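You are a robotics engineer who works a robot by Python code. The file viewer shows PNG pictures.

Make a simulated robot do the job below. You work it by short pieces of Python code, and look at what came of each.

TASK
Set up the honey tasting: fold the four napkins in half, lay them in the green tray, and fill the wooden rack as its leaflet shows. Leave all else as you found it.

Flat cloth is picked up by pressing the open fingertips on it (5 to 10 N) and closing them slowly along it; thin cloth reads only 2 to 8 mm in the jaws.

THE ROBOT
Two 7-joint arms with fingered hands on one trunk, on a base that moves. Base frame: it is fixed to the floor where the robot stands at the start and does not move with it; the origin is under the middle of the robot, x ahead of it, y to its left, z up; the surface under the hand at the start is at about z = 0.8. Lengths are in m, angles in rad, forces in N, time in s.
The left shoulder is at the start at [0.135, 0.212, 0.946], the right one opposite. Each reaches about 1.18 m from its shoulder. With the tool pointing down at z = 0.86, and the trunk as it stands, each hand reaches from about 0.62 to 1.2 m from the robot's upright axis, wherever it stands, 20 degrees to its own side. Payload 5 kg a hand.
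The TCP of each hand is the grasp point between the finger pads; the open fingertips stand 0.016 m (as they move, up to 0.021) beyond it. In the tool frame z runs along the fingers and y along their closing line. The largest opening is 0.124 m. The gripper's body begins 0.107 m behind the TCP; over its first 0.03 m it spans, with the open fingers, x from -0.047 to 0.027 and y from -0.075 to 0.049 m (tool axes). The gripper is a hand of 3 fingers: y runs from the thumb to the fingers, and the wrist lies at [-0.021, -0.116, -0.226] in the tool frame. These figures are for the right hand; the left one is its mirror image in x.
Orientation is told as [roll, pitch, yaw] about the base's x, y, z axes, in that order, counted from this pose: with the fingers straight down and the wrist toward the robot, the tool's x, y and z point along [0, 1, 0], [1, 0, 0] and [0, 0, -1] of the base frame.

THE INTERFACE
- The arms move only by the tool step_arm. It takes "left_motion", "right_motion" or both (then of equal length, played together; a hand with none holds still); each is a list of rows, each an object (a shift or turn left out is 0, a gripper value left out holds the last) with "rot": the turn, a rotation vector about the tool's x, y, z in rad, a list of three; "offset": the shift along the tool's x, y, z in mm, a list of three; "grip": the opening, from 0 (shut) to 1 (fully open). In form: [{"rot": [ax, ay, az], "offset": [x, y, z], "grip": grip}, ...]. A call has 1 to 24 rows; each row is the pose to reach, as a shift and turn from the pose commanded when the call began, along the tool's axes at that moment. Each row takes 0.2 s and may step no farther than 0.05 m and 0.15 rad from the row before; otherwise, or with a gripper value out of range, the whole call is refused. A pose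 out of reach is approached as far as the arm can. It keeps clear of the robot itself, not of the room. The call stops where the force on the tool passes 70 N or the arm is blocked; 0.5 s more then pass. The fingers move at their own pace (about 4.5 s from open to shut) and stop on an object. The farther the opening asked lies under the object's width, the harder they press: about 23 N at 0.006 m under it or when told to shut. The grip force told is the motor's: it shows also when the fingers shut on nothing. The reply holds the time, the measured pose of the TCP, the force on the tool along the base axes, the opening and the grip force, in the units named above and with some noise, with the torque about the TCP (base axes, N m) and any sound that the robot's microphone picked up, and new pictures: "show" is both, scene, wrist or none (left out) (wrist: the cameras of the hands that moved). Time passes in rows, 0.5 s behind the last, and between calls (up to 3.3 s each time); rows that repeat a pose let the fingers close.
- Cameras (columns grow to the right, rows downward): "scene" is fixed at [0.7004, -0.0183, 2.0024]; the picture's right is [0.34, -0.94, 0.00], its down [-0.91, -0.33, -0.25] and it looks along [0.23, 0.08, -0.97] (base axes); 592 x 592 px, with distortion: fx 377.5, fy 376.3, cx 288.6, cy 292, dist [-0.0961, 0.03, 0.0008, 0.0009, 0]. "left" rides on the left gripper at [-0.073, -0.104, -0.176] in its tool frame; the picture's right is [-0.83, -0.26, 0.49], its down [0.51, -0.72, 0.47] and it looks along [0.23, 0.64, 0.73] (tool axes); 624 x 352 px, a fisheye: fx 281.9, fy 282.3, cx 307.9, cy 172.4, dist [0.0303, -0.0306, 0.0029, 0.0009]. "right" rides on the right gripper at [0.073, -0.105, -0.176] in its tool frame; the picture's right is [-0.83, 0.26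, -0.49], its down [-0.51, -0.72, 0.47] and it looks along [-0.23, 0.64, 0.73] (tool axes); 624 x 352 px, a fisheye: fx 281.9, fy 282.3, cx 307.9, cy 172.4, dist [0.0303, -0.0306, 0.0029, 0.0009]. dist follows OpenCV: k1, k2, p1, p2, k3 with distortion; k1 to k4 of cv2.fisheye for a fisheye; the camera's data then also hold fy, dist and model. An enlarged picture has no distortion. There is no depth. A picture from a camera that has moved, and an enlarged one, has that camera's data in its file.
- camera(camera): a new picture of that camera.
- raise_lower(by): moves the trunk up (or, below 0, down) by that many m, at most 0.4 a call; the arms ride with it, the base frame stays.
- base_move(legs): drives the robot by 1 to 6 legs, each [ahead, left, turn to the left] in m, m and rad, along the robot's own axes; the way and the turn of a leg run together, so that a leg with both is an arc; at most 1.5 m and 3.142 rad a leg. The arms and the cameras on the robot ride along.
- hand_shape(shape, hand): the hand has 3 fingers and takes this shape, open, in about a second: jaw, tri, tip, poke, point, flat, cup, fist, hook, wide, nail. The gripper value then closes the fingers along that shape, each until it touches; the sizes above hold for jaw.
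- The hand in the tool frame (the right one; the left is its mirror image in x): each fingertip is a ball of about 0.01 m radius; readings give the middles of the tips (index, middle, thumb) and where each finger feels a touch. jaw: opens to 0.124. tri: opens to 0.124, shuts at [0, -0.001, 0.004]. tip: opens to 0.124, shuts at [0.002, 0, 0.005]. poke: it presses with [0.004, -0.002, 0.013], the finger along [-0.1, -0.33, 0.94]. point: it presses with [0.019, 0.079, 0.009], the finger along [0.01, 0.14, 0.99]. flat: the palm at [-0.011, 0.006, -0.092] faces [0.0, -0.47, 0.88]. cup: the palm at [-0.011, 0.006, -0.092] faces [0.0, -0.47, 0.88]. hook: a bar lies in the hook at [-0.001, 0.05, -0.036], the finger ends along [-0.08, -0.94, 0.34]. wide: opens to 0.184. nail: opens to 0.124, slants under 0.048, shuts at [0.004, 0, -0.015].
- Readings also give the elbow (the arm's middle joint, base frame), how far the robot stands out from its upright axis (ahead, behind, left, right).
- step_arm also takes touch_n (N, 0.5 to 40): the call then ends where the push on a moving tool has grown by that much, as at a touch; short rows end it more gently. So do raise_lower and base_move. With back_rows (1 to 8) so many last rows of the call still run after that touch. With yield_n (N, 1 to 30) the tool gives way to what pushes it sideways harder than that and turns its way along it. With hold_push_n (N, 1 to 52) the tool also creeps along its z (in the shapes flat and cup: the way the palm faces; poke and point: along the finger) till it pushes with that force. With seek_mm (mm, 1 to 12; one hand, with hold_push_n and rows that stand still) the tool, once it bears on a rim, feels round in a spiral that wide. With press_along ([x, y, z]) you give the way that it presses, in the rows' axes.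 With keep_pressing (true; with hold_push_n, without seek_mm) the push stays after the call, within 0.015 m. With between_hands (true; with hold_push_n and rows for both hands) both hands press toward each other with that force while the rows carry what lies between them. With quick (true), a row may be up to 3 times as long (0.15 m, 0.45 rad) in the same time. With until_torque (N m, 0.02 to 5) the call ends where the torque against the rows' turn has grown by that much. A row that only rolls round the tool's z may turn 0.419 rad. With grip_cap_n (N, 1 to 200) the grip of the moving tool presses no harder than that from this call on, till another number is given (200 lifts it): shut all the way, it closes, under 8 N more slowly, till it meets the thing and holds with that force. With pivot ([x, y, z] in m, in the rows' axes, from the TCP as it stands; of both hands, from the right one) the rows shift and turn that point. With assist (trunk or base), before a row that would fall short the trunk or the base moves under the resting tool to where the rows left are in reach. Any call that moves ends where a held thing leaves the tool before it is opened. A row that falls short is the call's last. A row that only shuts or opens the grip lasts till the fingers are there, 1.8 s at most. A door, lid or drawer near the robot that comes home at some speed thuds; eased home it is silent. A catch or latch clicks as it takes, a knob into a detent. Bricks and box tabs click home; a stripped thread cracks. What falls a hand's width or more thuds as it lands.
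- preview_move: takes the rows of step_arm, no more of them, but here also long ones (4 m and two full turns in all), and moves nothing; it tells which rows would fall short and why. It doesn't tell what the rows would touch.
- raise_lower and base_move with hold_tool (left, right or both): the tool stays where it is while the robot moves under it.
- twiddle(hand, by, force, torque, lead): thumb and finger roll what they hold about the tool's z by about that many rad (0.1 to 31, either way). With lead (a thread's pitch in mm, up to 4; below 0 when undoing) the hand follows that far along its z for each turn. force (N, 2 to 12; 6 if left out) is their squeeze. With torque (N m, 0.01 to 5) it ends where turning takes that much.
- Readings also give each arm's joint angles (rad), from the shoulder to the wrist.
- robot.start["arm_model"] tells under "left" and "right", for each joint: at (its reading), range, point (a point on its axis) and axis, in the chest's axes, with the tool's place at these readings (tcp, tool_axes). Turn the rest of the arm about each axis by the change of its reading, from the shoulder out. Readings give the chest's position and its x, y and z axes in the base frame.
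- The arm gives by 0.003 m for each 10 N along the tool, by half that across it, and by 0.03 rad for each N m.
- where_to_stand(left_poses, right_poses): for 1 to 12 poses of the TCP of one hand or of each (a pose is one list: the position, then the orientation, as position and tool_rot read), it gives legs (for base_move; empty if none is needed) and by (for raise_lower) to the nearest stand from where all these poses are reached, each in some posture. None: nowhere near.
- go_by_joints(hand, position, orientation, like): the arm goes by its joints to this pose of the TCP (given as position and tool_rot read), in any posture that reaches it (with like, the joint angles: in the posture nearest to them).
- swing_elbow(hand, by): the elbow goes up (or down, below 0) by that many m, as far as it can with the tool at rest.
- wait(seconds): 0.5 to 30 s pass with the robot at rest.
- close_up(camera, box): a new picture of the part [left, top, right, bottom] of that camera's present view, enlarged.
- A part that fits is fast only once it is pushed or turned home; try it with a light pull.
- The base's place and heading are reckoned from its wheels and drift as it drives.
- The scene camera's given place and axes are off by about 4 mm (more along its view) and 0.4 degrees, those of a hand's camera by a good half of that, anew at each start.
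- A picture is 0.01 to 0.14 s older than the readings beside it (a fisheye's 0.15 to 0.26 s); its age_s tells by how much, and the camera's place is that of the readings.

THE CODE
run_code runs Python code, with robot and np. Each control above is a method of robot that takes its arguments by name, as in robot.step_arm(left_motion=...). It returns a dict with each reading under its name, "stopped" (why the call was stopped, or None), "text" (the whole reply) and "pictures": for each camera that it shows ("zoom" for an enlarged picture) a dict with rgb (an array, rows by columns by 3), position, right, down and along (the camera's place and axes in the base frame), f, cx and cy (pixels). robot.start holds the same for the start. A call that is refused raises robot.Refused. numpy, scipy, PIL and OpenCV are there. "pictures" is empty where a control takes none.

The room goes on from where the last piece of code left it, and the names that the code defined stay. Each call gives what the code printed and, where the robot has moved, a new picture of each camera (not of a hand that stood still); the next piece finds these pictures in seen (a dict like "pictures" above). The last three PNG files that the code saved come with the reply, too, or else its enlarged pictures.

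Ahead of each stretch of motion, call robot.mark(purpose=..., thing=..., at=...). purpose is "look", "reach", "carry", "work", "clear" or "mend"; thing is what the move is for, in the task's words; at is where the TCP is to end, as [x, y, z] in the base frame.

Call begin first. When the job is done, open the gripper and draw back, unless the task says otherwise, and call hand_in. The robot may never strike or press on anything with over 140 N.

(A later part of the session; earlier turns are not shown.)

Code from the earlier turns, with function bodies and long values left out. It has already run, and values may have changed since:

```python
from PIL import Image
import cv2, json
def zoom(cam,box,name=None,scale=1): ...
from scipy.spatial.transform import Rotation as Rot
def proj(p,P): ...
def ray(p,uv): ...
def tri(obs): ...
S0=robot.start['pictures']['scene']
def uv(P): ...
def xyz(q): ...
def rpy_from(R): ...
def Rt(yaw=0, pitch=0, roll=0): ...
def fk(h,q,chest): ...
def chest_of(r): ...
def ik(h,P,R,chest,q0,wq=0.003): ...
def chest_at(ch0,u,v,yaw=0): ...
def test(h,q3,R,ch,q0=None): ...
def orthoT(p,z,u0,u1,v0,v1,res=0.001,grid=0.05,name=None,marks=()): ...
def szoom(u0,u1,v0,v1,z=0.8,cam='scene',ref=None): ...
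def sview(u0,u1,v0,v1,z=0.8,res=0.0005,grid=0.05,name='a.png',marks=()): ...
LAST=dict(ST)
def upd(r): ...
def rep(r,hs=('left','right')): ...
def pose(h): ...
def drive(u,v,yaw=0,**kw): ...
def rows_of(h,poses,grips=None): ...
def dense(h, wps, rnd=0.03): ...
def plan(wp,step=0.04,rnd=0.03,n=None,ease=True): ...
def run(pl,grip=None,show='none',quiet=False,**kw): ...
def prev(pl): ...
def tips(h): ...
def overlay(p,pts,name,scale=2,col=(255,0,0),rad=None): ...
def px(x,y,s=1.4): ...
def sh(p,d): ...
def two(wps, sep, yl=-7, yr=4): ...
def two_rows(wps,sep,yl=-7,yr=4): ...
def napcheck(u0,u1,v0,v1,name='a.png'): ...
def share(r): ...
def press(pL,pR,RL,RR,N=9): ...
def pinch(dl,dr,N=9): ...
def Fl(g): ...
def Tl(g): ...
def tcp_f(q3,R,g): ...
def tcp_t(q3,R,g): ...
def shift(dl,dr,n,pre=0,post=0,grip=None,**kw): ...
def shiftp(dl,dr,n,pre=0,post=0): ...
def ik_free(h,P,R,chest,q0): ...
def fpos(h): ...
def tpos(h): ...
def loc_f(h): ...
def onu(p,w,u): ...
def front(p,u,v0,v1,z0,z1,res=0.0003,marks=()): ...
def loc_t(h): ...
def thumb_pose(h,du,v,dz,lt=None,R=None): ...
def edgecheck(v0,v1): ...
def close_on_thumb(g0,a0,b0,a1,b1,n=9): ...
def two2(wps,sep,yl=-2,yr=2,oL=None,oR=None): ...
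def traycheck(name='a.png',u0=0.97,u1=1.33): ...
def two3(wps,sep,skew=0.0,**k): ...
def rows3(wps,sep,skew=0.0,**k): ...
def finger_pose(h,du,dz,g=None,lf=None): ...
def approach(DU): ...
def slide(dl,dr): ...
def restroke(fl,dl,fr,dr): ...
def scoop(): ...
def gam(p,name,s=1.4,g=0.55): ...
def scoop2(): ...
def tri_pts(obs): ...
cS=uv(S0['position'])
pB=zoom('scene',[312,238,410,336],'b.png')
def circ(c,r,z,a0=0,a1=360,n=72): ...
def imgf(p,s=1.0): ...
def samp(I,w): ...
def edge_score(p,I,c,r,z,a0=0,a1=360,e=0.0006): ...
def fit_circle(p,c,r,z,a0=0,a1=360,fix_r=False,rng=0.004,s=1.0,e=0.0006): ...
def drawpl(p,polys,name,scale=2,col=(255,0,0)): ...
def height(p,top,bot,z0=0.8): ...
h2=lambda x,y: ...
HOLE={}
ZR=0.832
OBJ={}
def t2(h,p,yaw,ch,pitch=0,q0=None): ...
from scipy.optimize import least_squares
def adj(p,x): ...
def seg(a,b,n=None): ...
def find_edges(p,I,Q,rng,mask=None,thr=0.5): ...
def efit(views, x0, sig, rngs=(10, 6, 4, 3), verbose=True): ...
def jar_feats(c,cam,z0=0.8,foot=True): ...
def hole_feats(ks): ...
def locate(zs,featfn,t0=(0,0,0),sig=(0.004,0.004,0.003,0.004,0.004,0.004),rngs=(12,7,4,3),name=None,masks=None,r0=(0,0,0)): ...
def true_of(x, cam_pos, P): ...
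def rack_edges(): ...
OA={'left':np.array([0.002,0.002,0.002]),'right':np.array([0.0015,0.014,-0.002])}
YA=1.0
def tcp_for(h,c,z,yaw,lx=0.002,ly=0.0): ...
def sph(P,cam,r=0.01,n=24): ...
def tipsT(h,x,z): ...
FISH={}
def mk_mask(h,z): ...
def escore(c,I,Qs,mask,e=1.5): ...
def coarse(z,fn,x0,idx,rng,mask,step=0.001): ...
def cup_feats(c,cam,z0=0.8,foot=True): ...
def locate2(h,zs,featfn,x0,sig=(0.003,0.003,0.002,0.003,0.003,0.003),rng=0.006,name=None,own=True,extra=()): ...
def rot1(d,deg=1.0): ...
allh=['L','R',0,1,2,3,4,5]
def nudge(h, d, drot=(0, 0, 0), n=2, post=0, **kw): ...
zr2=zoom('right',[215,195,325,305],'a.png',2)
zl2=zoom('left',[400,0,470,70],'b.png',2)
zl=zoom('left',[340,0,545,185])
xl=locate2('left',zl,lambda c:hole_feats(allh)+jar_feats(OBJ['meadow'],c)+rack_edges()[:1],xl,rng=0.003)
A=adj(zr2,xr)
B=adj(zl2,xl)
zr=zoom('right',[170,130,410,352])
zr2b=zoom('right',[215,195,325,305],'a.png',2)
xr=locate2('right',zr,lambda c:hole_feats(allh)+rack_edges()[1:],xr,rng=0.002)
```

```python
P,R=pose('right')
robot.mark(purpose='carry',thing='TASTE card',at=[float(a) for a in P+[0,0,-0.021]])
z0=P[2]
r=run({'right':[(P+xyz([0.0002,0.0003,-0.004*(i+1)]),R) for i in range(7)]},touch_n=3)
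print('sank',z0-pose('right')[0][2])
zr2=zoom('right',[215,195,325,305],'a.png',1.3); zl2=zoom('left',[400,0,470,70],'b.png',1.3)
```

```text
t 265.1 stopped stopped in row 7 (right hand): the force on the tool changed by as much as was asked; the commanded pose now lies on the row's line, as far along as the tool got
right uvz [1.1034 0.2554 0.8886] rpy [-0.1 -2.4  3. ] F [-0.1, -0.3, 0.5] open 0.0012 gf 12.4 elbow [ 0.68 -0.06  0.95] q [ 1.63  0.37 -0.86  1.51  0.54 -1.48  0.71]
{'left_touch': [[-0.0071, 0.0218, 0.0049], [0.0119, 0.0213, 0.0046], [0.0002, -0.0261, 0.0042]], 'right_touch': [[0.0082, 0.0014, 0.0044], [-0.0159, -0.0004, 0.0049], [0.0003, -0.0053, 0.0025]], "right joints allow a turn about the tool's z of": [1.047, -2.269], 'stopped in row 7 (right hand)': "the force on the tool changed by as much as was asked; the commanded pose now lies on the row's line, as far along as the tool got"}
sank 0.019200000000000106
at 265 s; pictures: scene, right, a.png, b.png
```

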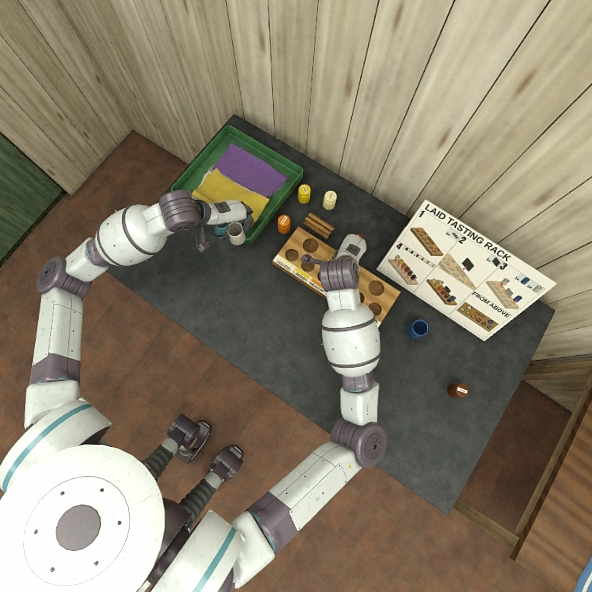

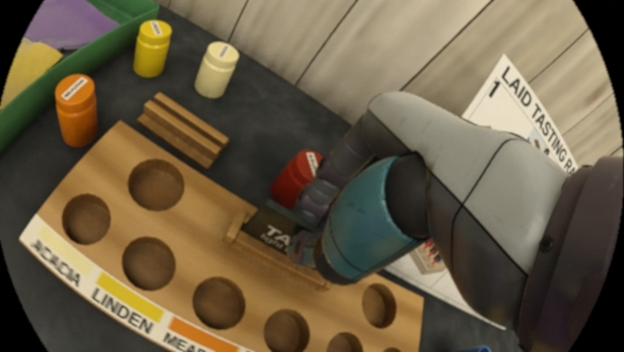

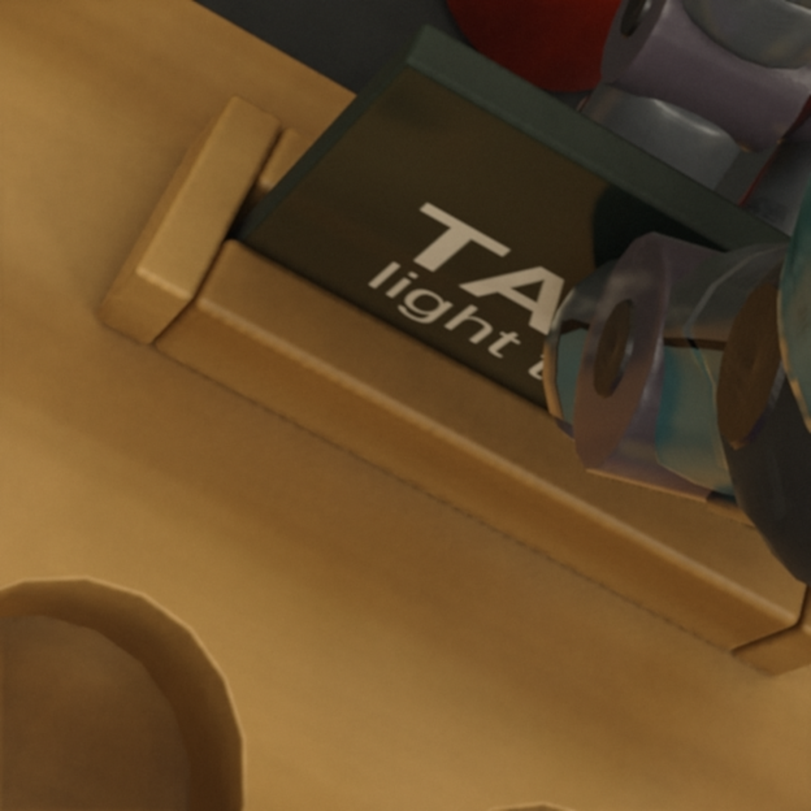

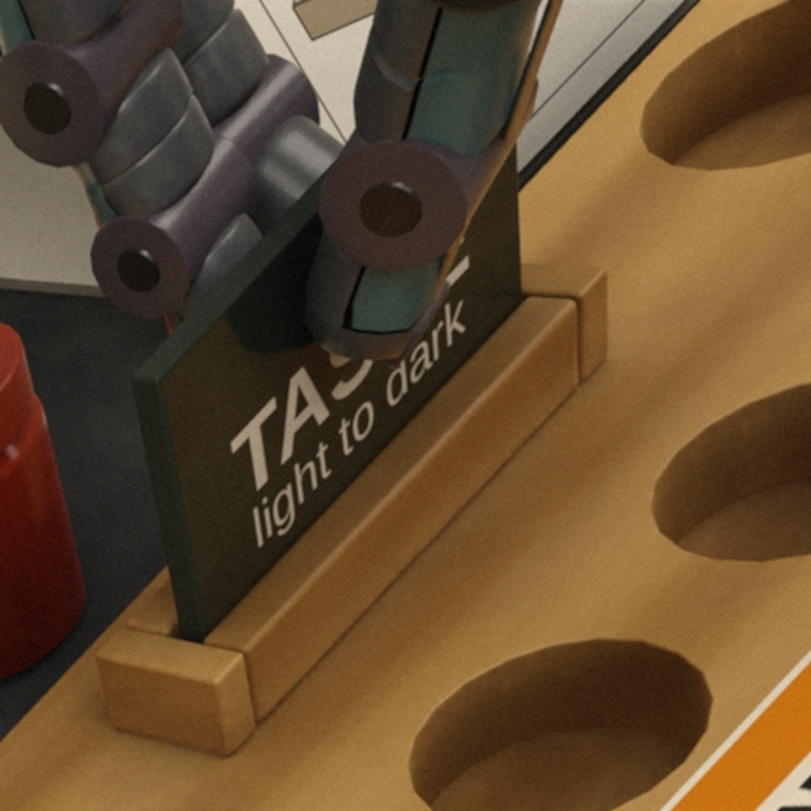

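```python
def hand_balls(h):
    P,R=pose(h); T=tips(h); balls=[]; sx=1 if h=='right' else -1
    tb=P+R@np.array([0,-0.05,-0.055])
    for t in np.linspace(0,1,6): balls.append((T[2]+(tb-T[2])*t,0.012+0.006*t))
    for k in(0,1):
        kb=P+R@np.array([LAST[h+'_fingertips'][k][0],0.04,-0.08])
        for t in np.linspace(0,1,8): balls.append((T[k]+(kb-T[k])*t,0.012+0.004*t))
    for loc,r in[((0,-0.04,-0.085),0.028),((-0.005*sx,0,-0.11),0.038),((-0.01*sx,-0.035,-0.135),0.042),((-0.015*sx,-0.075,-0.18),0.042),((-0.021*sx,-0.116,-0.226),0.055),((0.073*sx,-0.105,-0.18),0.02)]:
        balls.append((P+R@np.array(loc),r))
    W=P+R@np.array([-0.021*sx,-0.116,-0.226]); E=np.array(LAST[h+'_elbow'])
    for t in np.linspace(0.15,1,10): balls.append((W+(E-W)*t,0.07 if t<0.6 else 0.05))
    return balls
def ball_mask(z,hs,off=None):
    H,W=z['rgb'].shape[:2]; g=np.stack(np.meshgrid(np.arange(0,W,2),np.arange(0,H,2)),-1).reshape(-1,2); d=ray(z,g); cam=np.array(z['position']); m=np.ones(len(g),bool)
    for h in hs:
        for B,r in hand_balls(h):
            B=B-(xyz(OA[h]) if off else 0); m&=(np.linalg.norm(np.cross(B-cam,d),axis=1)>r)|((d@(B-cam))<0)
    M=m.reshape((H+1)//2,(W+1)//2)
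    return lambda p,w:M[np.clip((w[:,1]/2).astype(int),0,M.shape[0]-1),np.clip((w[:,0]/2).astype(int),0,M.shape[1]-1)]
def obj_feats(kind,y,cam):
    # y: foot centre u,v,z and the top's lean per metre along u and v
    rb,ht=(0.025,0.066) if kind=='cup' else (0.0209,0.062)
    ax=np.array([y[3],y[4],1.0]); ax/=np.linalg.norm(ax); e1=np.cross([0,1,0],ax); e1/=np.linalg.norm(e1); e2=np.cross(ax,e1); M=np.stack([e1,e2,ax],1)
    cl=M.T@(cam-y[:3]); az=np.degrees(np.arctan2(cl[1],cl[0])); half=np.degrees(np.arccos(min(rb/np.hypot(cl[0],cl[1]),1)))
    f=[circ((0,0),rb,0,az-half+8,az+half-8,n=50)]
    f+=[circ((0,0),0.0251,ht,n=60),circ((0,0),0.0221,ht,n=60)] if kind=='cup' else [circ((0,0),0.0198,ht,n=60)]
    for s in(-1,1):
        a=np.radians(az+s*half); c=np.array([rb*np.cos(a),rb*np.sin(a),0])
        f.append(c+np.linspace(0.004,0.058 if kind=='cup' else 0.04,14)[:,None]*np.array([0,0,1.0]))
    return [Q@M.T+y[:3] for Q in f]
def cam_box(h,P,rad):
    f=dict(FISH[h]); Pt,R=pose(h); f['position']=Pt+R@np.array([0.073 if h=='right' else -0.073,-0.1045,-0.176])
    for k in('right','down','along'): f[k]=R@f['loc_'+k]
    w=proj(f,P)[0]; s=max(rad/np.linalg.norm(P-f['position'])*282,26)
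    b=[w[0]-s,w[1]-s,w[0]+s,w[1]+s]
    if b[2]<15 or b[0]>609 or b[3]<15 or b[1]>337: return None
    return [int(max(b[0],0)),int(max(b[1],0)),int(min(b[2],624)),int(min(b[3],352))]
def obj_fit(h,kind,y0,X,use=('own','other','scene'),sig=(0.003,0.003,0.002,0.04,0.04),extra=(),rng=0.004):
    o='left' if h=='right' else 'right'; views=[]; C=xyz(np.array(y0[:3])+[0,0,0.028])
    for k in use:
        if k=='scene':
            w=proj(S0,C)[0]; z=zoom('scene',[int(w[0]-25),int(w[1]-25),int(w[0]+25),int(w[1]+25)]); m=ball_mask(z,[h,o],True); c=z
        else:
            hh=h if k=='own' else o; b=cam_box(hh,C,0.052)
            if b is None: continue
            z=zoom(hh,b); c=adj(z,X[hh])
            if k=='own': m=mk_mask(h,z)
            else:
                m1=mk_mask(o,z); m2=ball_mask(c,[h],True); m=lambda p,w,m1=m1,m2=m2:m1(p,w)&m2(p,w)
        views.append((c,(lambda y,c=c:(c,obj_feats(kind,y,uv(c['position'])))),m))
    y=coarse(views[0][0],views[0][1],y0,(0,1),rng,views[0][2],step=0.0005) if rng else np.array(y0)
    y=efit(views,y,sig,(10,6,4,3))
    print('foot mm',np.round(y[:3]*1000,1),'lean deg',np.round(np.degrees(y[3:]),1))
    ims=[]
    for c,fn,m in views:
        im=drawpl(c,fn(y)[1],None,1)
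        for Q in extra:
            w=proj(c,xyz(Q)); cv2.polylines(im,[np.round(w*16).astype(np.int32)],False,(0,255,0),1,cv2.LINE_AA,4)
        ims.append(cv2.resize(im,(624,624)))
    Image.fromarray(np.hstack(ims)).save('c.png')
    return y
def foot_guess(h,kind,x,cam_pos,drop):
    P,R=pose(h); t=np.array(LAST[h+'_fingertips']); rr=(0.025 if kind=='cup' else 0.02)+0.0075
    c=least_squares(lambda c:np.linalg.norm(t[:,:2]-c,axis=1)-rr,[0,0]).x
    F=true_of(x,cam_pos,uv(P+R@np.array([c[0],c[1]+(0.002 if h=='left' else 0),drop]))); return np.r_[F,0,0]
zl=zoom('left',[340,0,545,185]); xl=locate2('left',zl,lambda c:hole_feats(allh)+jar_feats(OBJ['meadow'],c)+rack_edges()[:1],xl,rng=0.002)
y0=foot_guess('left','cup',xl,zl['position'],0.060); print(y0)
yw=obj_fit('left','cup',y0,{'left':xl,'right':xr},use=('own','scene'))
```

```text
n 469 median px 0.32 inl 1.00
left dt [-5.  -6.3 -0.7] dr [ 0.18  0.43 -0.42] arm-scene at tcp [6.1 6.6 1.5]
[0.9634 0.5643 0.8832 0.     0.    ]
n 195 median px 0.94 inl 0.50
foot mm [966.3 565.6 883.9] lean deg [0.5 0. ]
at 265 s; pictures: c.png
```

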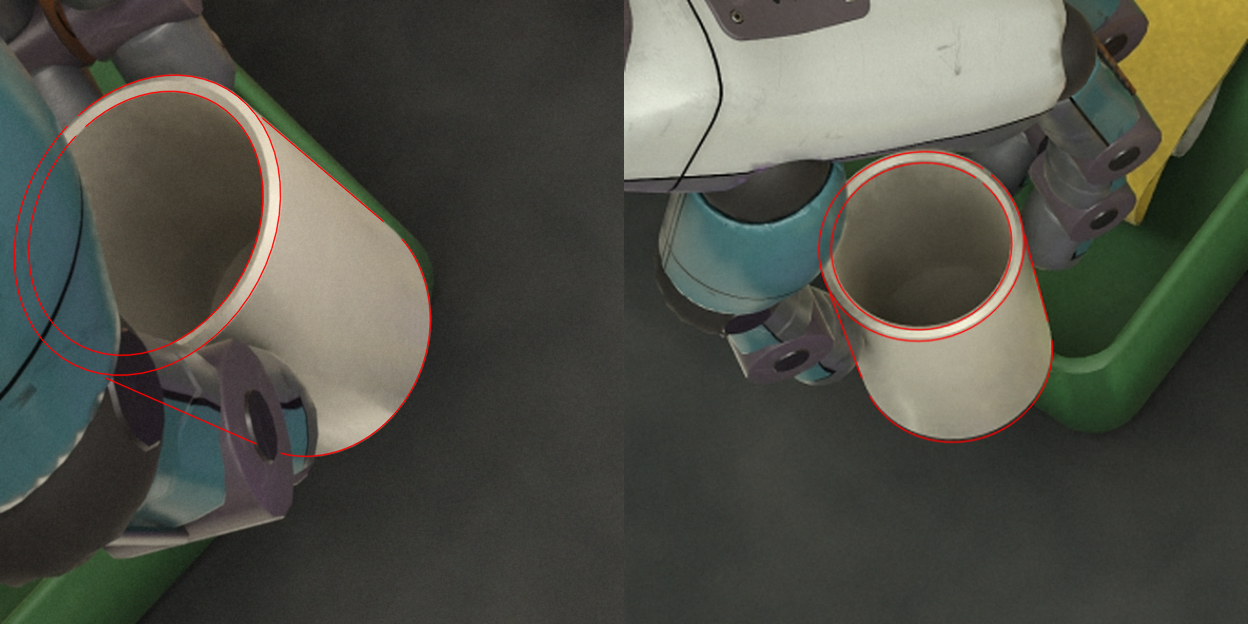

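```python
def oa(h,c):
    # arm frame minus scene frame near the point c, from the offsets measured so far
    ref,o={'left':((0.97,0.565),(0.0040,0.0062,0.002)),'right':((1.10,0.243),(0.0023,0.012,-0.002))}[h]
    k=np.radians({'left':0.8,'right':1.0}[h]); return np.array(o)+k*np.array([-(c[1]-ref[1]),c[0]-ref[0],0])
def tcp_for(h,c,z,yaw,lx=0.002,ly=0.0):
    R=Rt(yaw+YA,0); loc=np.array([lx if h=='left' else -lx,ly,0])
    return np.r_[c[0],c[1],z]+oa(h,c)-uv(R@loc),R
def still(pl,pre=0,post=1):
    return {h:[pose(h)]*pre+ps+[ps[-1]]*post for h,ps in pl.items()}
pL0=uv(pose('left')[0]); pR0=uv(pose('right')[0])
pLh=pL0+rot1(np.r_[HOLE['L'][:2],ZR+0.006]-yw[:3],0.8)
pB_,RB=tcp_for('right',OBJ['blue'],0.905,10)
pl=plan({'right':[(pR0+[0,0,0.045],None),(pR0+[-0.012,-0.06,0.065],Rt(5,0)),(pB_+[0,0.03,0.03],RB),(pB_,RB)],
         'left':[(pL0+[0.02,-0.035,0],Rt(-20,0)),(pLh+[-0.012,0.02,0.035],None),(pLh,None)]},step=0.032,rnd=0.02)
pl=still(pl,pre=2)
print(len(pl['left'])); r=prev(pl)
if 'every row is in reach' in r['text']:
    robot.mark(purpose='carry',thing='white cup',at=[float(a) for a in pl['left'][-1][0]])
    r=run(pl,grip={'right':0.58})
```

```text
17
every row is in reach
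left fingertips at the last pose, as now bent (base frame): [[1.182, 0.049, 0.894], [1.194, 0.069, 0.894], [1.135, 0.091, 0.895]]
right fingertips at the last pose, as now bent (base frame): [[1.021, -0.319, 0.897], [1.019, -0.343, 0.897], [1.0, -0.326, 0.899]]
t 270.6 stopped None
right uvz [ 1.0626 -0.0493  0.9015] rpy [ 0.2 -0.5 10.9] F [-0.5, -0.7, -0.2] open 0.0711 gf 0.0 elbow [ 0.57 -0.25  0.97] q [ 1.5   0.81 -0.62  1.58  0.94 -1.35  0.25]
left uvz [1.1028 0.3754 0.8995] rpy [ -0.2   0.  -19.9] F [0.1, -0.2, -0.5] open 0.0386 gf 12.1 elbow [0.68 0.69 0.97] q [ 1.67  0.45 -0.85  1.47  0.81 -1.37  0.38]
{'left_touch': [[-0.0048, 0.0218, 0.005], [0.0116, 0.0203, 0.0053], [0.0002, -0.0263, 0.0042]], "left joints allow a turn about the tool's z of": [1.92, -2.618], "right joints allow a turn about the tool's z of": [2.967, -2.269]}
at 271 s; pictures: scene, right, left
```

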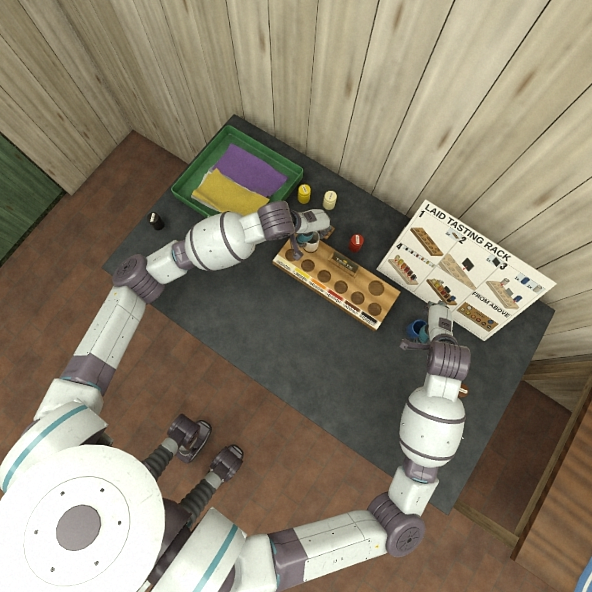

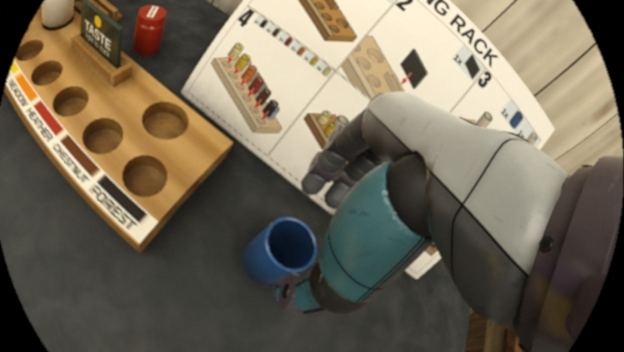

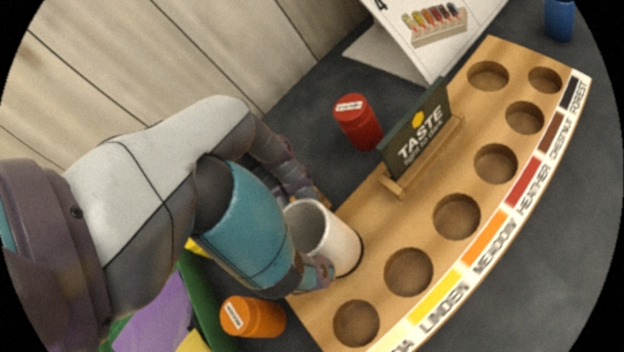

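```python
def x_guess(h):
    P=uv(pose(h)[0]); o=oa(h,P[:2]); return np.r_[-o+({'left':[-0.001,0.001,0.001],'right':[0.002,0.001,0.0]}[h]),np.radians({'left':[0.18,0.43,-0.5],'right':[0.3,0.3,-1.15]}[h])]
zl=zoom('left',[310,60,600,352]); zr=zoom('right',[20,20,320,300])
xl=locate2('left',zl,lambda c:hole_feats([0,1,2,3,4,5,'R'])+jar_feats(OBJ['heather'],c),x_guess('left'),name='a.png')
xr=locate2('right',zr,lambda c:hole_feats([1,2,3,4,5,'R'])+cup_feats(OBJ['blue'],c)+rack_edges()[2:],x_guess('right'),name='b.png')
y0=foot_guess('left','cup',xl,zl['position'],0.060)
yw=obj_fit('left','cup',y0,{'left':xl,'right':xr},extra=hole_feats(['L']))
print('to go mm',np.round((np.r_[HOLE['L'][:2],ZR]-yw[:3])*1000,1))
```

```text
n 403 median px 0.34 inl 0.95
left dt [-6.5 -7.6 -0.3] dr [ 0.18  0.85 -0.41] arm-scene at tcp [9.  7.9 2. ]
n 479 median px 0.35 inl 0.94
right dt [-10.2 -10.5   0.4] dr [ 0.25 -0.5  -1.2 ] arm-scene at tcp [ 9.8 12.1 -1.2]
n 294 median px 0.87 inl 0.60
foot mm [1096.3  369.4  839.1] lean deg [0.4 0.4]
to go mm [ 0.6  0.2 -7.1]
at 271 s; pictures: a.png, b.png, c.png
```

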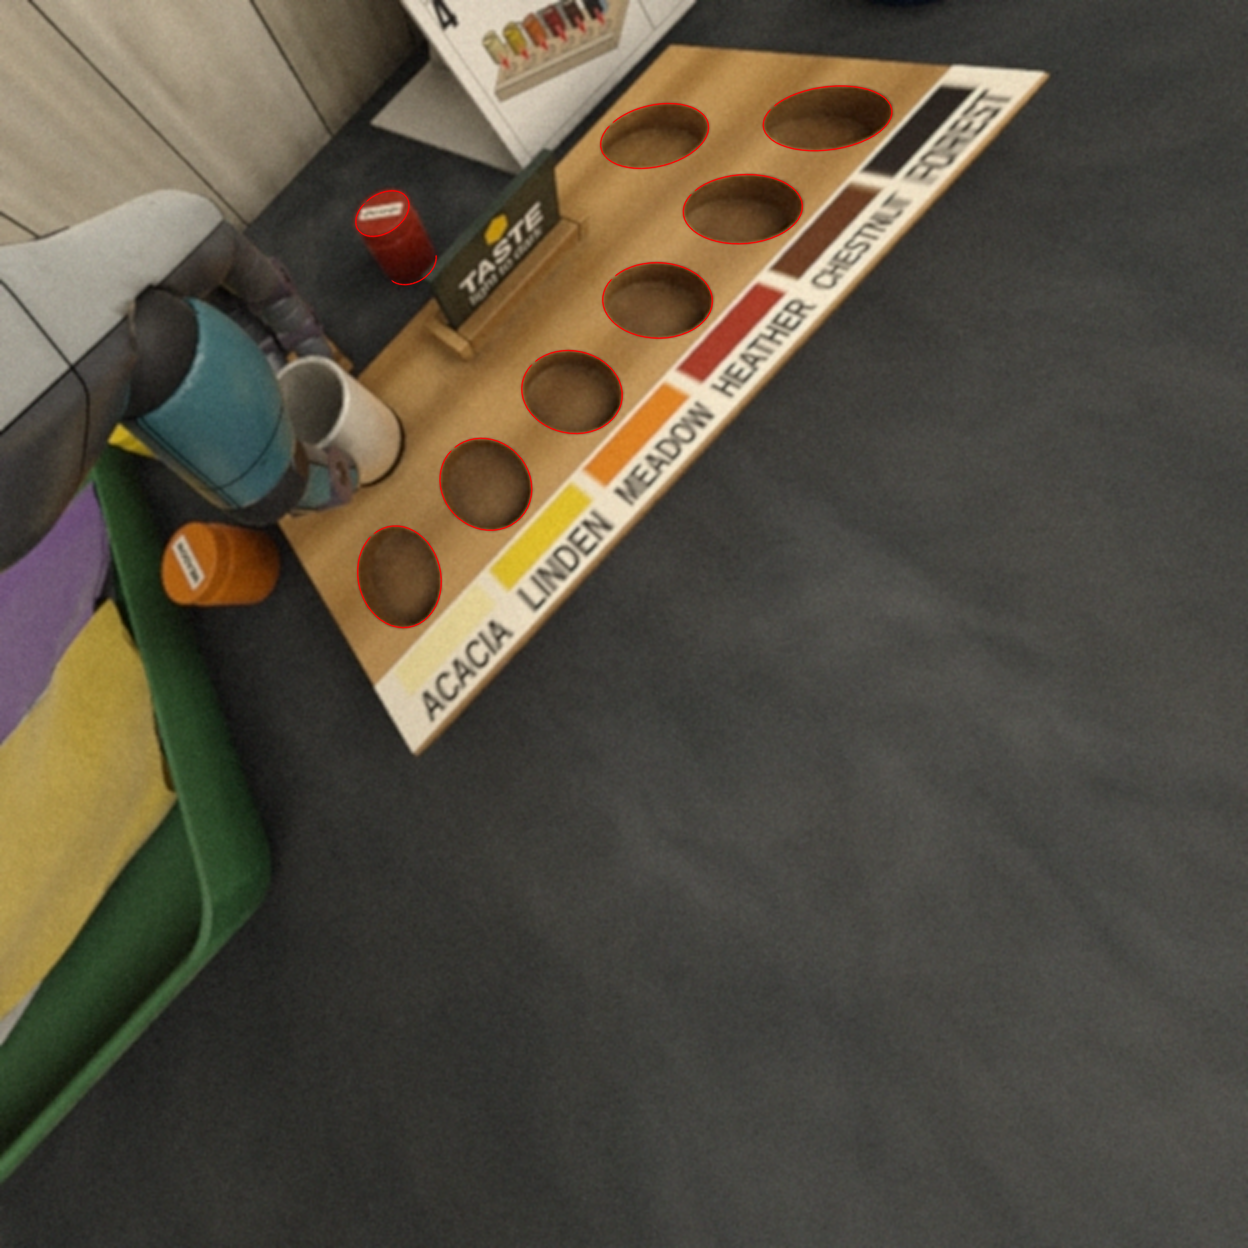

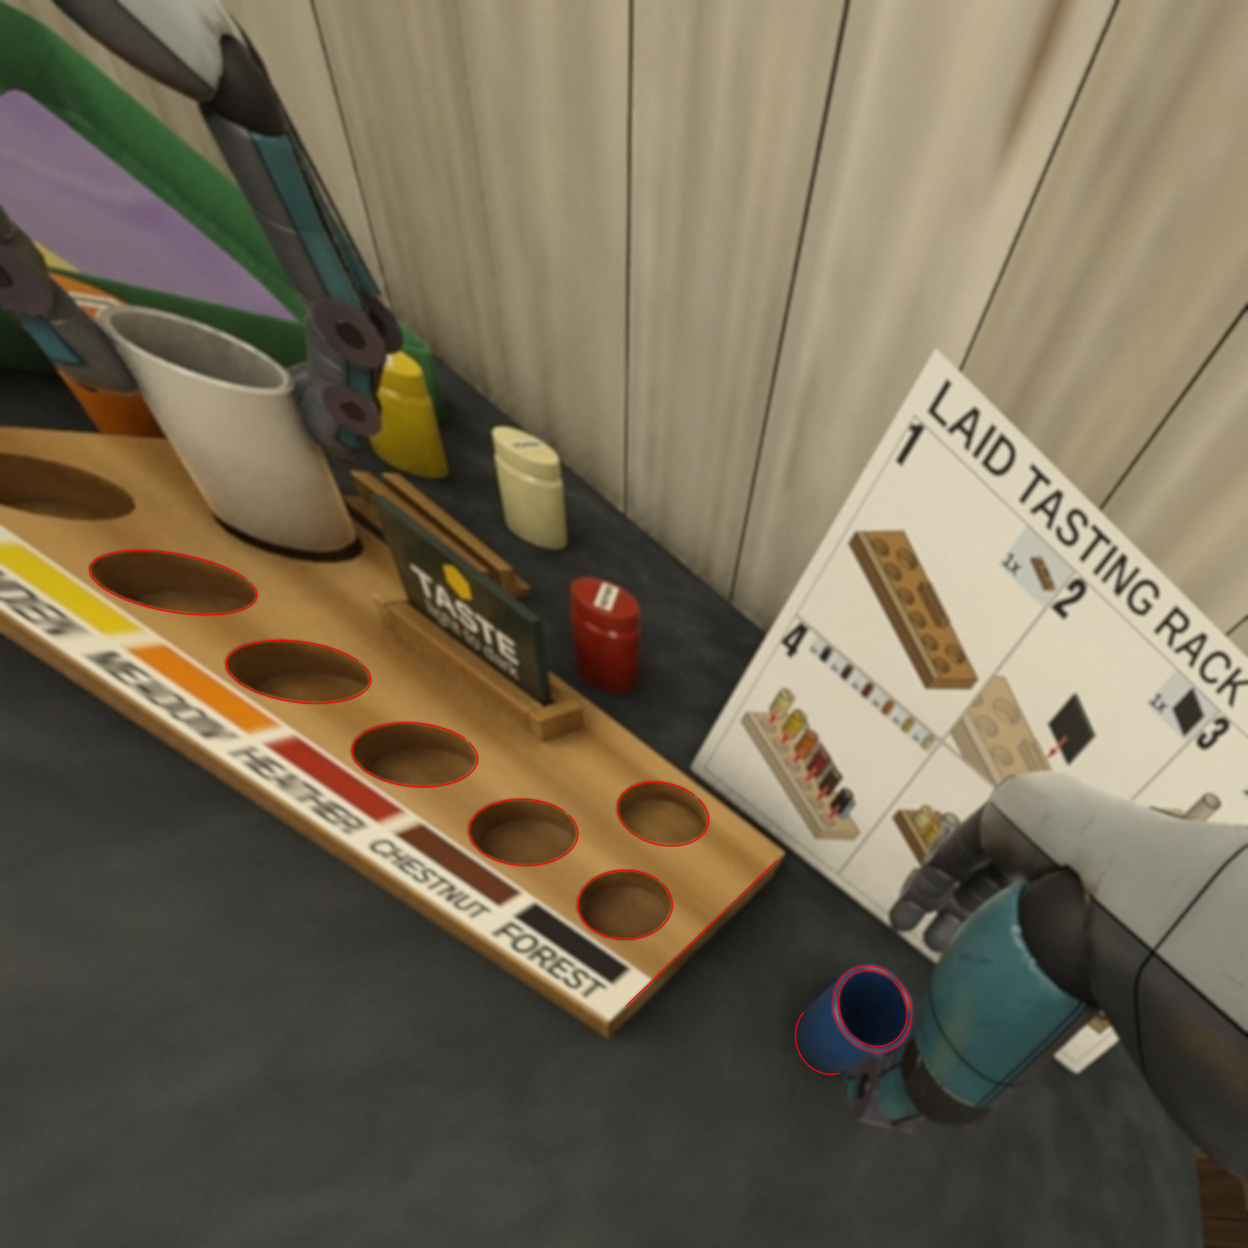

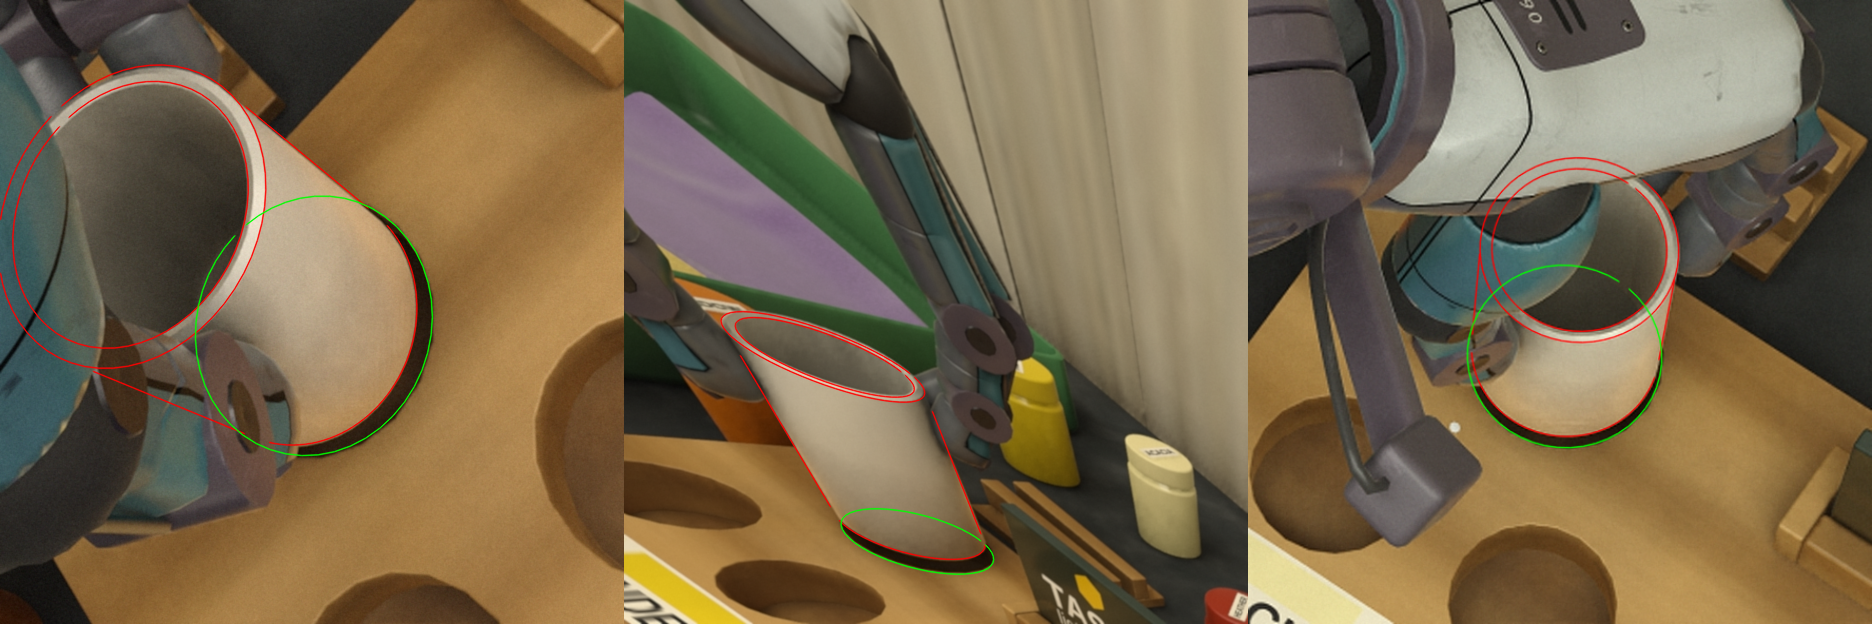

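```python
def insert(h,y,k,thing,drot=(0,0,0),touch=3):
    P,R=pose(h); d=np.r_[HOLE[k][:2]-y[:2],0]; need=y[2]-0.810; n=int(np.ceil((need+0.005)/0.005))
    R2=Rot.from_rotvec(xyz(np.radians(drot))).as_matrix()@R
    robot.mark(purpose='carry',thing=thing,at=[float(a) for a in P+xyz(d)-[0,0,need]])
    zs=[0.002]+list(0.002+0.005*(np.arange(n)+1))
    r=run({h:[(P+xyz(d)-[0,0,a],R2) for a in zs]},touch_n=touch)
    print('sank %.1f of %.1f mm'%((P[2]-pose(h)[0][2])*1000,need*1000)); return r
r=insert('left',yw,'L','white cup')
z=zoom('left',[270,170,400,300],'a.png',1.3)
```

```text
t 272.6 stopped stopped in row 7 (left hand): the force on the tool changed by as much as was asked; the commanded pose now lies on the row's line, as far along as the tool got
left uvz [1.1039 0.3758 0.8748] rpy [ -0.2   0.  -19.9] F [0.1, -0.4, 0.4] open 0.0397 gf 12.1 elbow [0.67 0.69 0.96] q [ 1.64  0.45 -0.86  1.46  0.79 -1.34  0.38]
{'left_touch': [[-0.0058, 0.0227, 0.0048], [0.0123, 0.0216, 0.0043], [0.0002, -0.0246, 0.0034]], "left joints allow a turn about the tool's z of": [1.92, -2.618], 'stopped in row 7 (left hand)': "the force on the tool changed by as much as was asked; the commanded pose now lies on the row's line, as far along as the tool got"}
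sank 24.7 of 29.1 mm
at 273 s; pictures: scene, left, a.png
```

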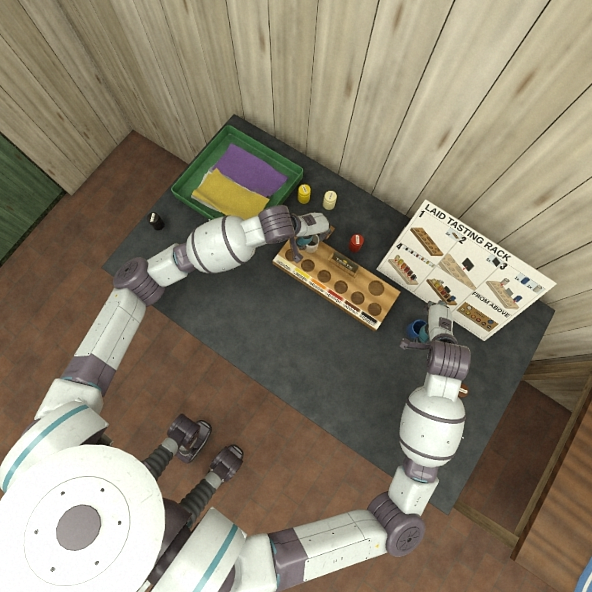

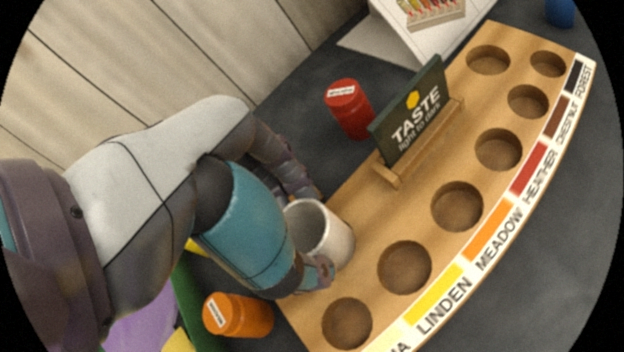

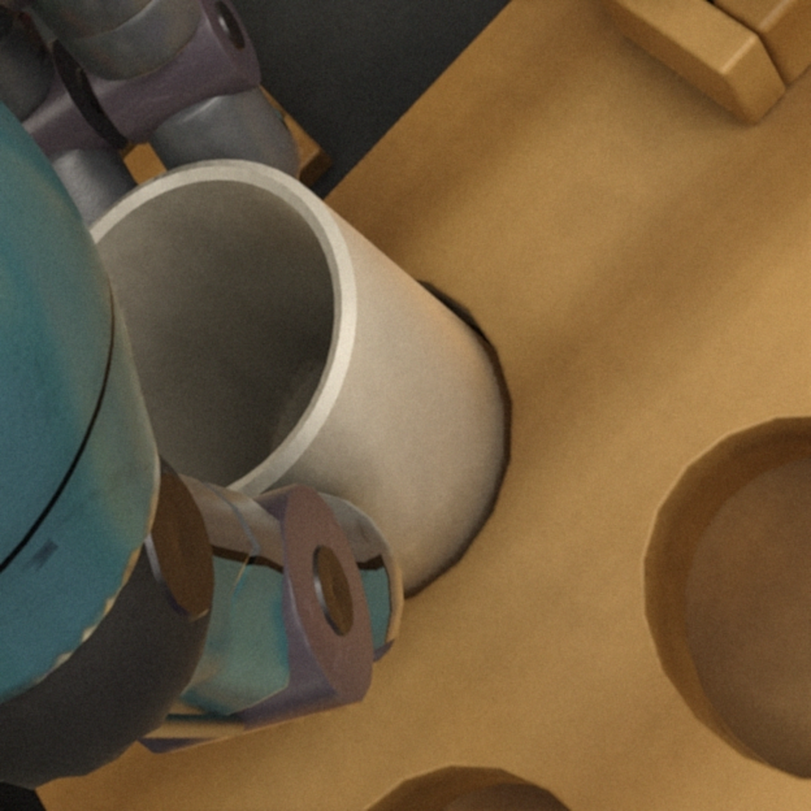

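```python
zl=zoom('left',[320,110,560,352])
xl=locate2('left',zl,lambda c:hole_feats([0,1,2,3,4,5,'R'])+jar_feats(OBJ['heather'],c),xl,rng=0.002)
zc=adj(zl,xl); cc=uv(zc['position'])
def floor_feats(ks,zf,cc):
    out=[]
    for k in ks:
        az=np.degrees(np.arctan2(HOLE[k][1]-cc[1],HOLE[k][0]-cc[0])); out.append(circ(HOLE[k],HOLE[k][2],zf,az-55,az+55,n=30))
    return out
I=imgf(zc,1.0)
for zf in np.arange(0.806,0.821,0.001): print('%.3f %.3f'%(zf,escore(zc,I,floor_feats([0,1,2,3,4],zf,cc),None)),end=' | ')
I=imgf(pB,1.0); print()
for zf in np.arange(0.806,0.821,0.001): print('%.3f %.3f'%(zf,escore(pB,I,floor_feats([2,3,4,5],zf,cS),None)),end=' | ')
print()
for zf in np.arange(0.806,0.821,0.001): print('%.3f %.3f'%(zf,escore(pB,I,floor_feats(['R'],zf,cS),None)),end=' | ')
print()
xr=locate2('right',zoom('right',[20,20,320,300]),lambda c:hole_feats([1,2,3,4,5,'R'])+cup_feats(OBJ['blue'],c)+rack_edges()[2:],xr,rng=0.002)
_of=obj_feats
obj_feats=lambda k,y,c:_of(k,y,c)[1:3]
y=obj_fit('left','cup',np.r_[HOLE['L'][:2],0.814,0,0],{'left':xl,'right':xr},sig=(0.002,0.002,0.003,0.001,0.001),rng=0)
obj_feats=_of
```

```text
n 277 median px 0.29 inl 0.97
left dt [-6.3 -7.9 -0.3] dr [ 0.22  0.91 -0.39] arm-scene at tcp [8.9 8.  2.1]
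0.806 1.185 | 0.807 1.221 | 0.808 1.270 | 0.809 1.392 | 0.810 1.564 | 0.811 1.742 | 0.812 1.832 | 0.813 1.712 | 0.814 1.411 | 0.815 1.153 | 0.816 1.003 | 0.817 0.965 | 0.818 0.987 | 0.819 0.982 | 0.820 0.990 | 
0.806 1.014 | 0.807 1.075 | 0.808 1.249 | 0.809 1.511 | 0.810 1.785 | 0.811 1.994 | 0.812 2.093 | 0.813 2.067 | 0.814 1.903 | 0.815 1.610 | 0.816 1.232 | 0.817 1.009 | 0.818 1.149 | 0.819 1.297 | 0.820 1.406 | 
0.806 1.481 | 0.807 1.529 | 0.808 1.616 | 0.809 1.777 | 0.810 1.978 | 0.811 2.129 | 0.812 2.187 | 0.813 2.058 | 0.814 1.749 | 0.815 1.231 | 0.816 1.237 | 0.817 1.636 | 0.818 1.910 | 0.819 2.050 | 0.820 2.122 | 
n 484 median px 0.36 inl 0.93
right dt [-11.6 -10.1   0.1] dr [ 0.25 -0.72 -1.22] arm-scene at tcp [10.5 11.9 -1.4]
n 149 median px 0.62 inl 0.65
foot mm [1097.6  369.7  815.9] lean deg [-0. -0.]
at 273 s; pictures: c.png
```

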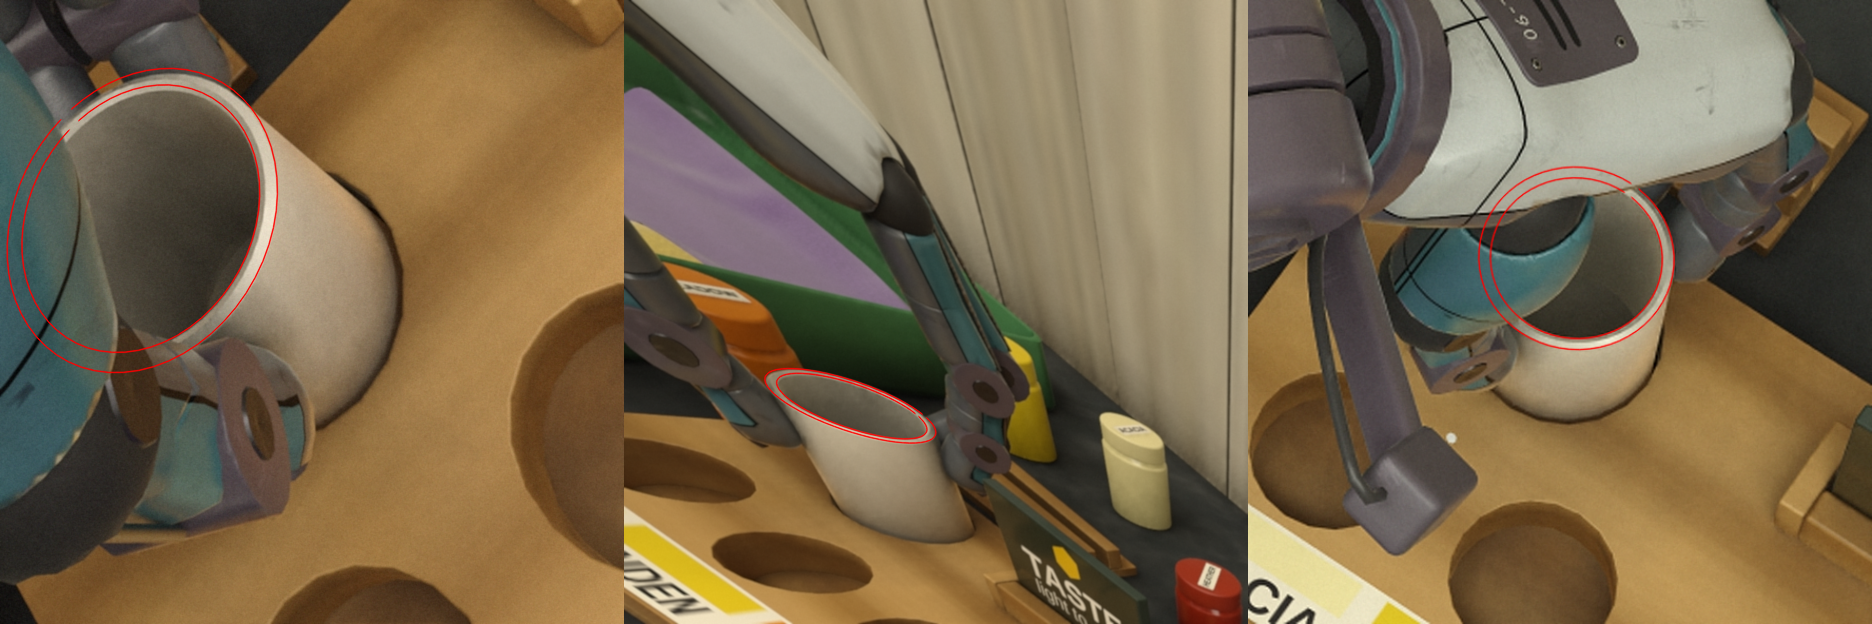

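```python
ZF=0.812
OREF={'left':[((1.097,0.37),(0.009,0.008,0.002))],'right':[((1.10,0.243),(0.0023,0.012,-0.002)),((1.056,-0.063),(0.010,0.012,-0.002))]}
TIPY={'left':0.003,'right':0.001}
def oa(h,c):
    ref,o=min(OREF[h],key=lambda a:np.hypot(a[0][0]-c[0],a[0][1]-c[1]))
    k=np.radians({'left':0.8,'right':1.1}[h]); return np.array(o)+k*np.array([-(c[1]-ref[1]),c[0]-ref[0],0])
def tcp_for(h,c,z,yaw,o=None):
    R=Rt(yaw+YA,0); loc=np.array([0.002 if h=='left' else -0.002,TIPY[h],0])
    return np.r_[c[0],c[1],z]+(oa(h,c) if o is None else o)-uv(R@loc),R
def x_guess(h):
    P=uv(pose(h)[0]); o=oa(h,P[:2]); return np.r_[-o+({'left':[0.002,0.0,0.001],'right':[0.001,0.001,0.001]}[h]),np.radians({'left':[0.2,0.6,-0.45],'right':[0.3,0.0,-1.15]}[h])]
def pad(pl):
    n=max(len(p) for p in pl.values()); return {h:p+[p[-1]]*(n-len(p)) for h,p in pl.items()}
pL0=uv(pose('left')[0]); PL,RL0=pose('left')
pA_,RA=tcp_for('left',OBJ['acacia'],0.902,40)
pB_,RB=tcp_for('right',OBJ['blue'],0.858,10)
a=plan({'left':[(pL0+[0,0,0.04],None),(pL0+[0.04,0.008,0.055],Rt(-8,0)),(pA_+[-0.02,0,0.022],RA),(pA_,RA)]},step=0.032,rnd=0.02)['left']
a=[(PL-[0,0,0.001],RL0),(PL-[0,0,0.0005],RL0)]+a+[a[-1]]
b=plan({'right':[(pB_+[0,0,0.02],RB),(pB_,RB)]},step=0.012,rnd=0.01)['right']
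pl=pad({'left':a,'right':b}); n=len(pl['left']); print(n,len(b))
r=prev(pl)
if 'every row is in reach' in r['text']:
    robot.mark(purpose='reach',thing='blue cup and acacia jar',at=[float(q) for q in xyz(pB_)])
    r=run(pl,grip={'left':[0.47]*n,'right':[None]*(len(b)+1)+[0.0]*(n-len(b)-1)})
    print(LAST['right_fingertips'])
```

```text
19 5
every row is in reach
left fingertips at the last pose, as now bent (base frame): [[1.375, 0.069, 0.899], [1.364, 0.089, 0.899], [1.315, 0.048, 0.9]]
right fingertips at the last pose, as now bent (base frame): [[1.061, -0.323, 0.851], [1.058, -0.347, 0.851], [0.967, -0.324, 0.853]]
t 276.8 stopped None
left uvz [1.2809 0.4156 0.9039] rpy [ 0.3 -0.1 40.9] F [0.0, 0.1, -0.1] open 0.0574 gf 0.1 elbow [0.75 0.46 1.11] q [ 2.02 -0.04 -0.89  0.35  0.32 -1.33  1.06]
right uvz [ 1.0646 -0.0492  0.856 ] rpy [ 0.  0. 11.] F [0.3, 0.0, 0.1] open 0.0394 gf 9.1 elbow [ 0.56 -0.24  0.95] q [ 1.44  0.8  -0.63  1.56  0.92 -1.29  0.24]
{'right_touch': [[0.0069, 0.0212, 0.0061], [-0.0133, 0.0209, 0.0054], [-0.0021, -0.0263, 0.0039]], "left joints allow a turn about the tool's z of": [1.222, 0.0], "right joints allow a turn about the tool's z of": [1.396, -2.269]}
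[[0.0082, 0.0288, 0.0055], [-0.0152, 0.0281, 0.0053], [-0.0001, -0.0344, 0.0042]]
at 277 s; pictures: scene, right, left
```

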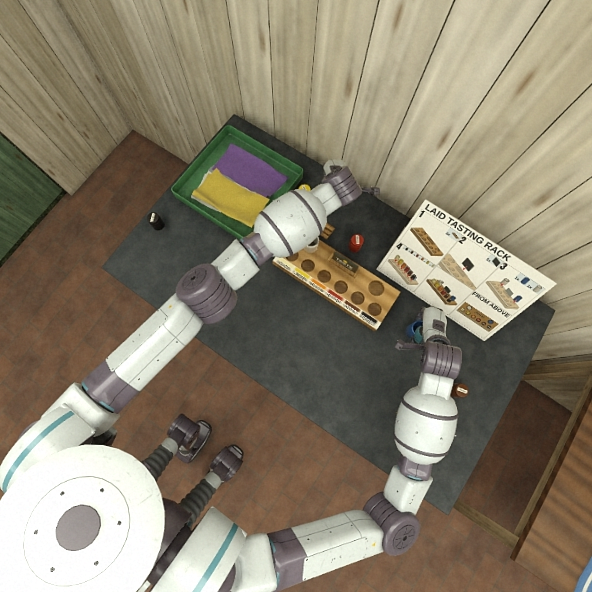

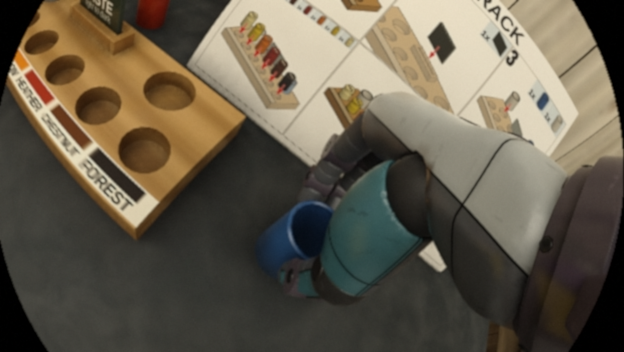

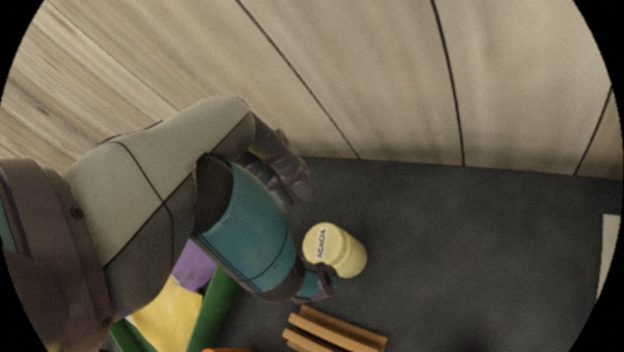

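```python
zl=zoom('left',[270,190,520,352])
xl=locate2('left',zl,lambda c:jar_feats(OBJ['acacia'],c)+jar_feats(OBJ['heather'],c)+cup_feats(HOLE['L'],c,ZF,False),x_guess('left'),rng=0.008,name='a.png')
zr=zoom('right',[60,60,330,310])
xr=locate2('right',zr,lambda c:hole_feats([2,3,4,5,'R'])+rack_edges()[1:],x_guess('right'),name='b.png')
yb=obj_fit('right','cup',np.r_[OBJ['blue'],0.8,0,0],{'left':xl,'right':xr},use=('own','scene'))
```

```text
n 99 median px 0.59 inl 0.74
left dt [-14.9 -17.8  -3.1] dr [ 0.57 -1.12 -0.67] arm-scene at tcp [10.  16.4  1.2]
n 331 median px 0.22 inl 1.00
right dt [ -6.8 -11.8   0.9] dr [ 0.45  0.25 -0.98] arm-scene at tcp [ 8.5 12.4 -0. ]
n 168 median px 0.35 inl 0.89
foot mm [1052.7  -63.2  804.4] lean deg [-0.4 -0.5]
at 277 s; pictures: a.png, b.png, c.png
```

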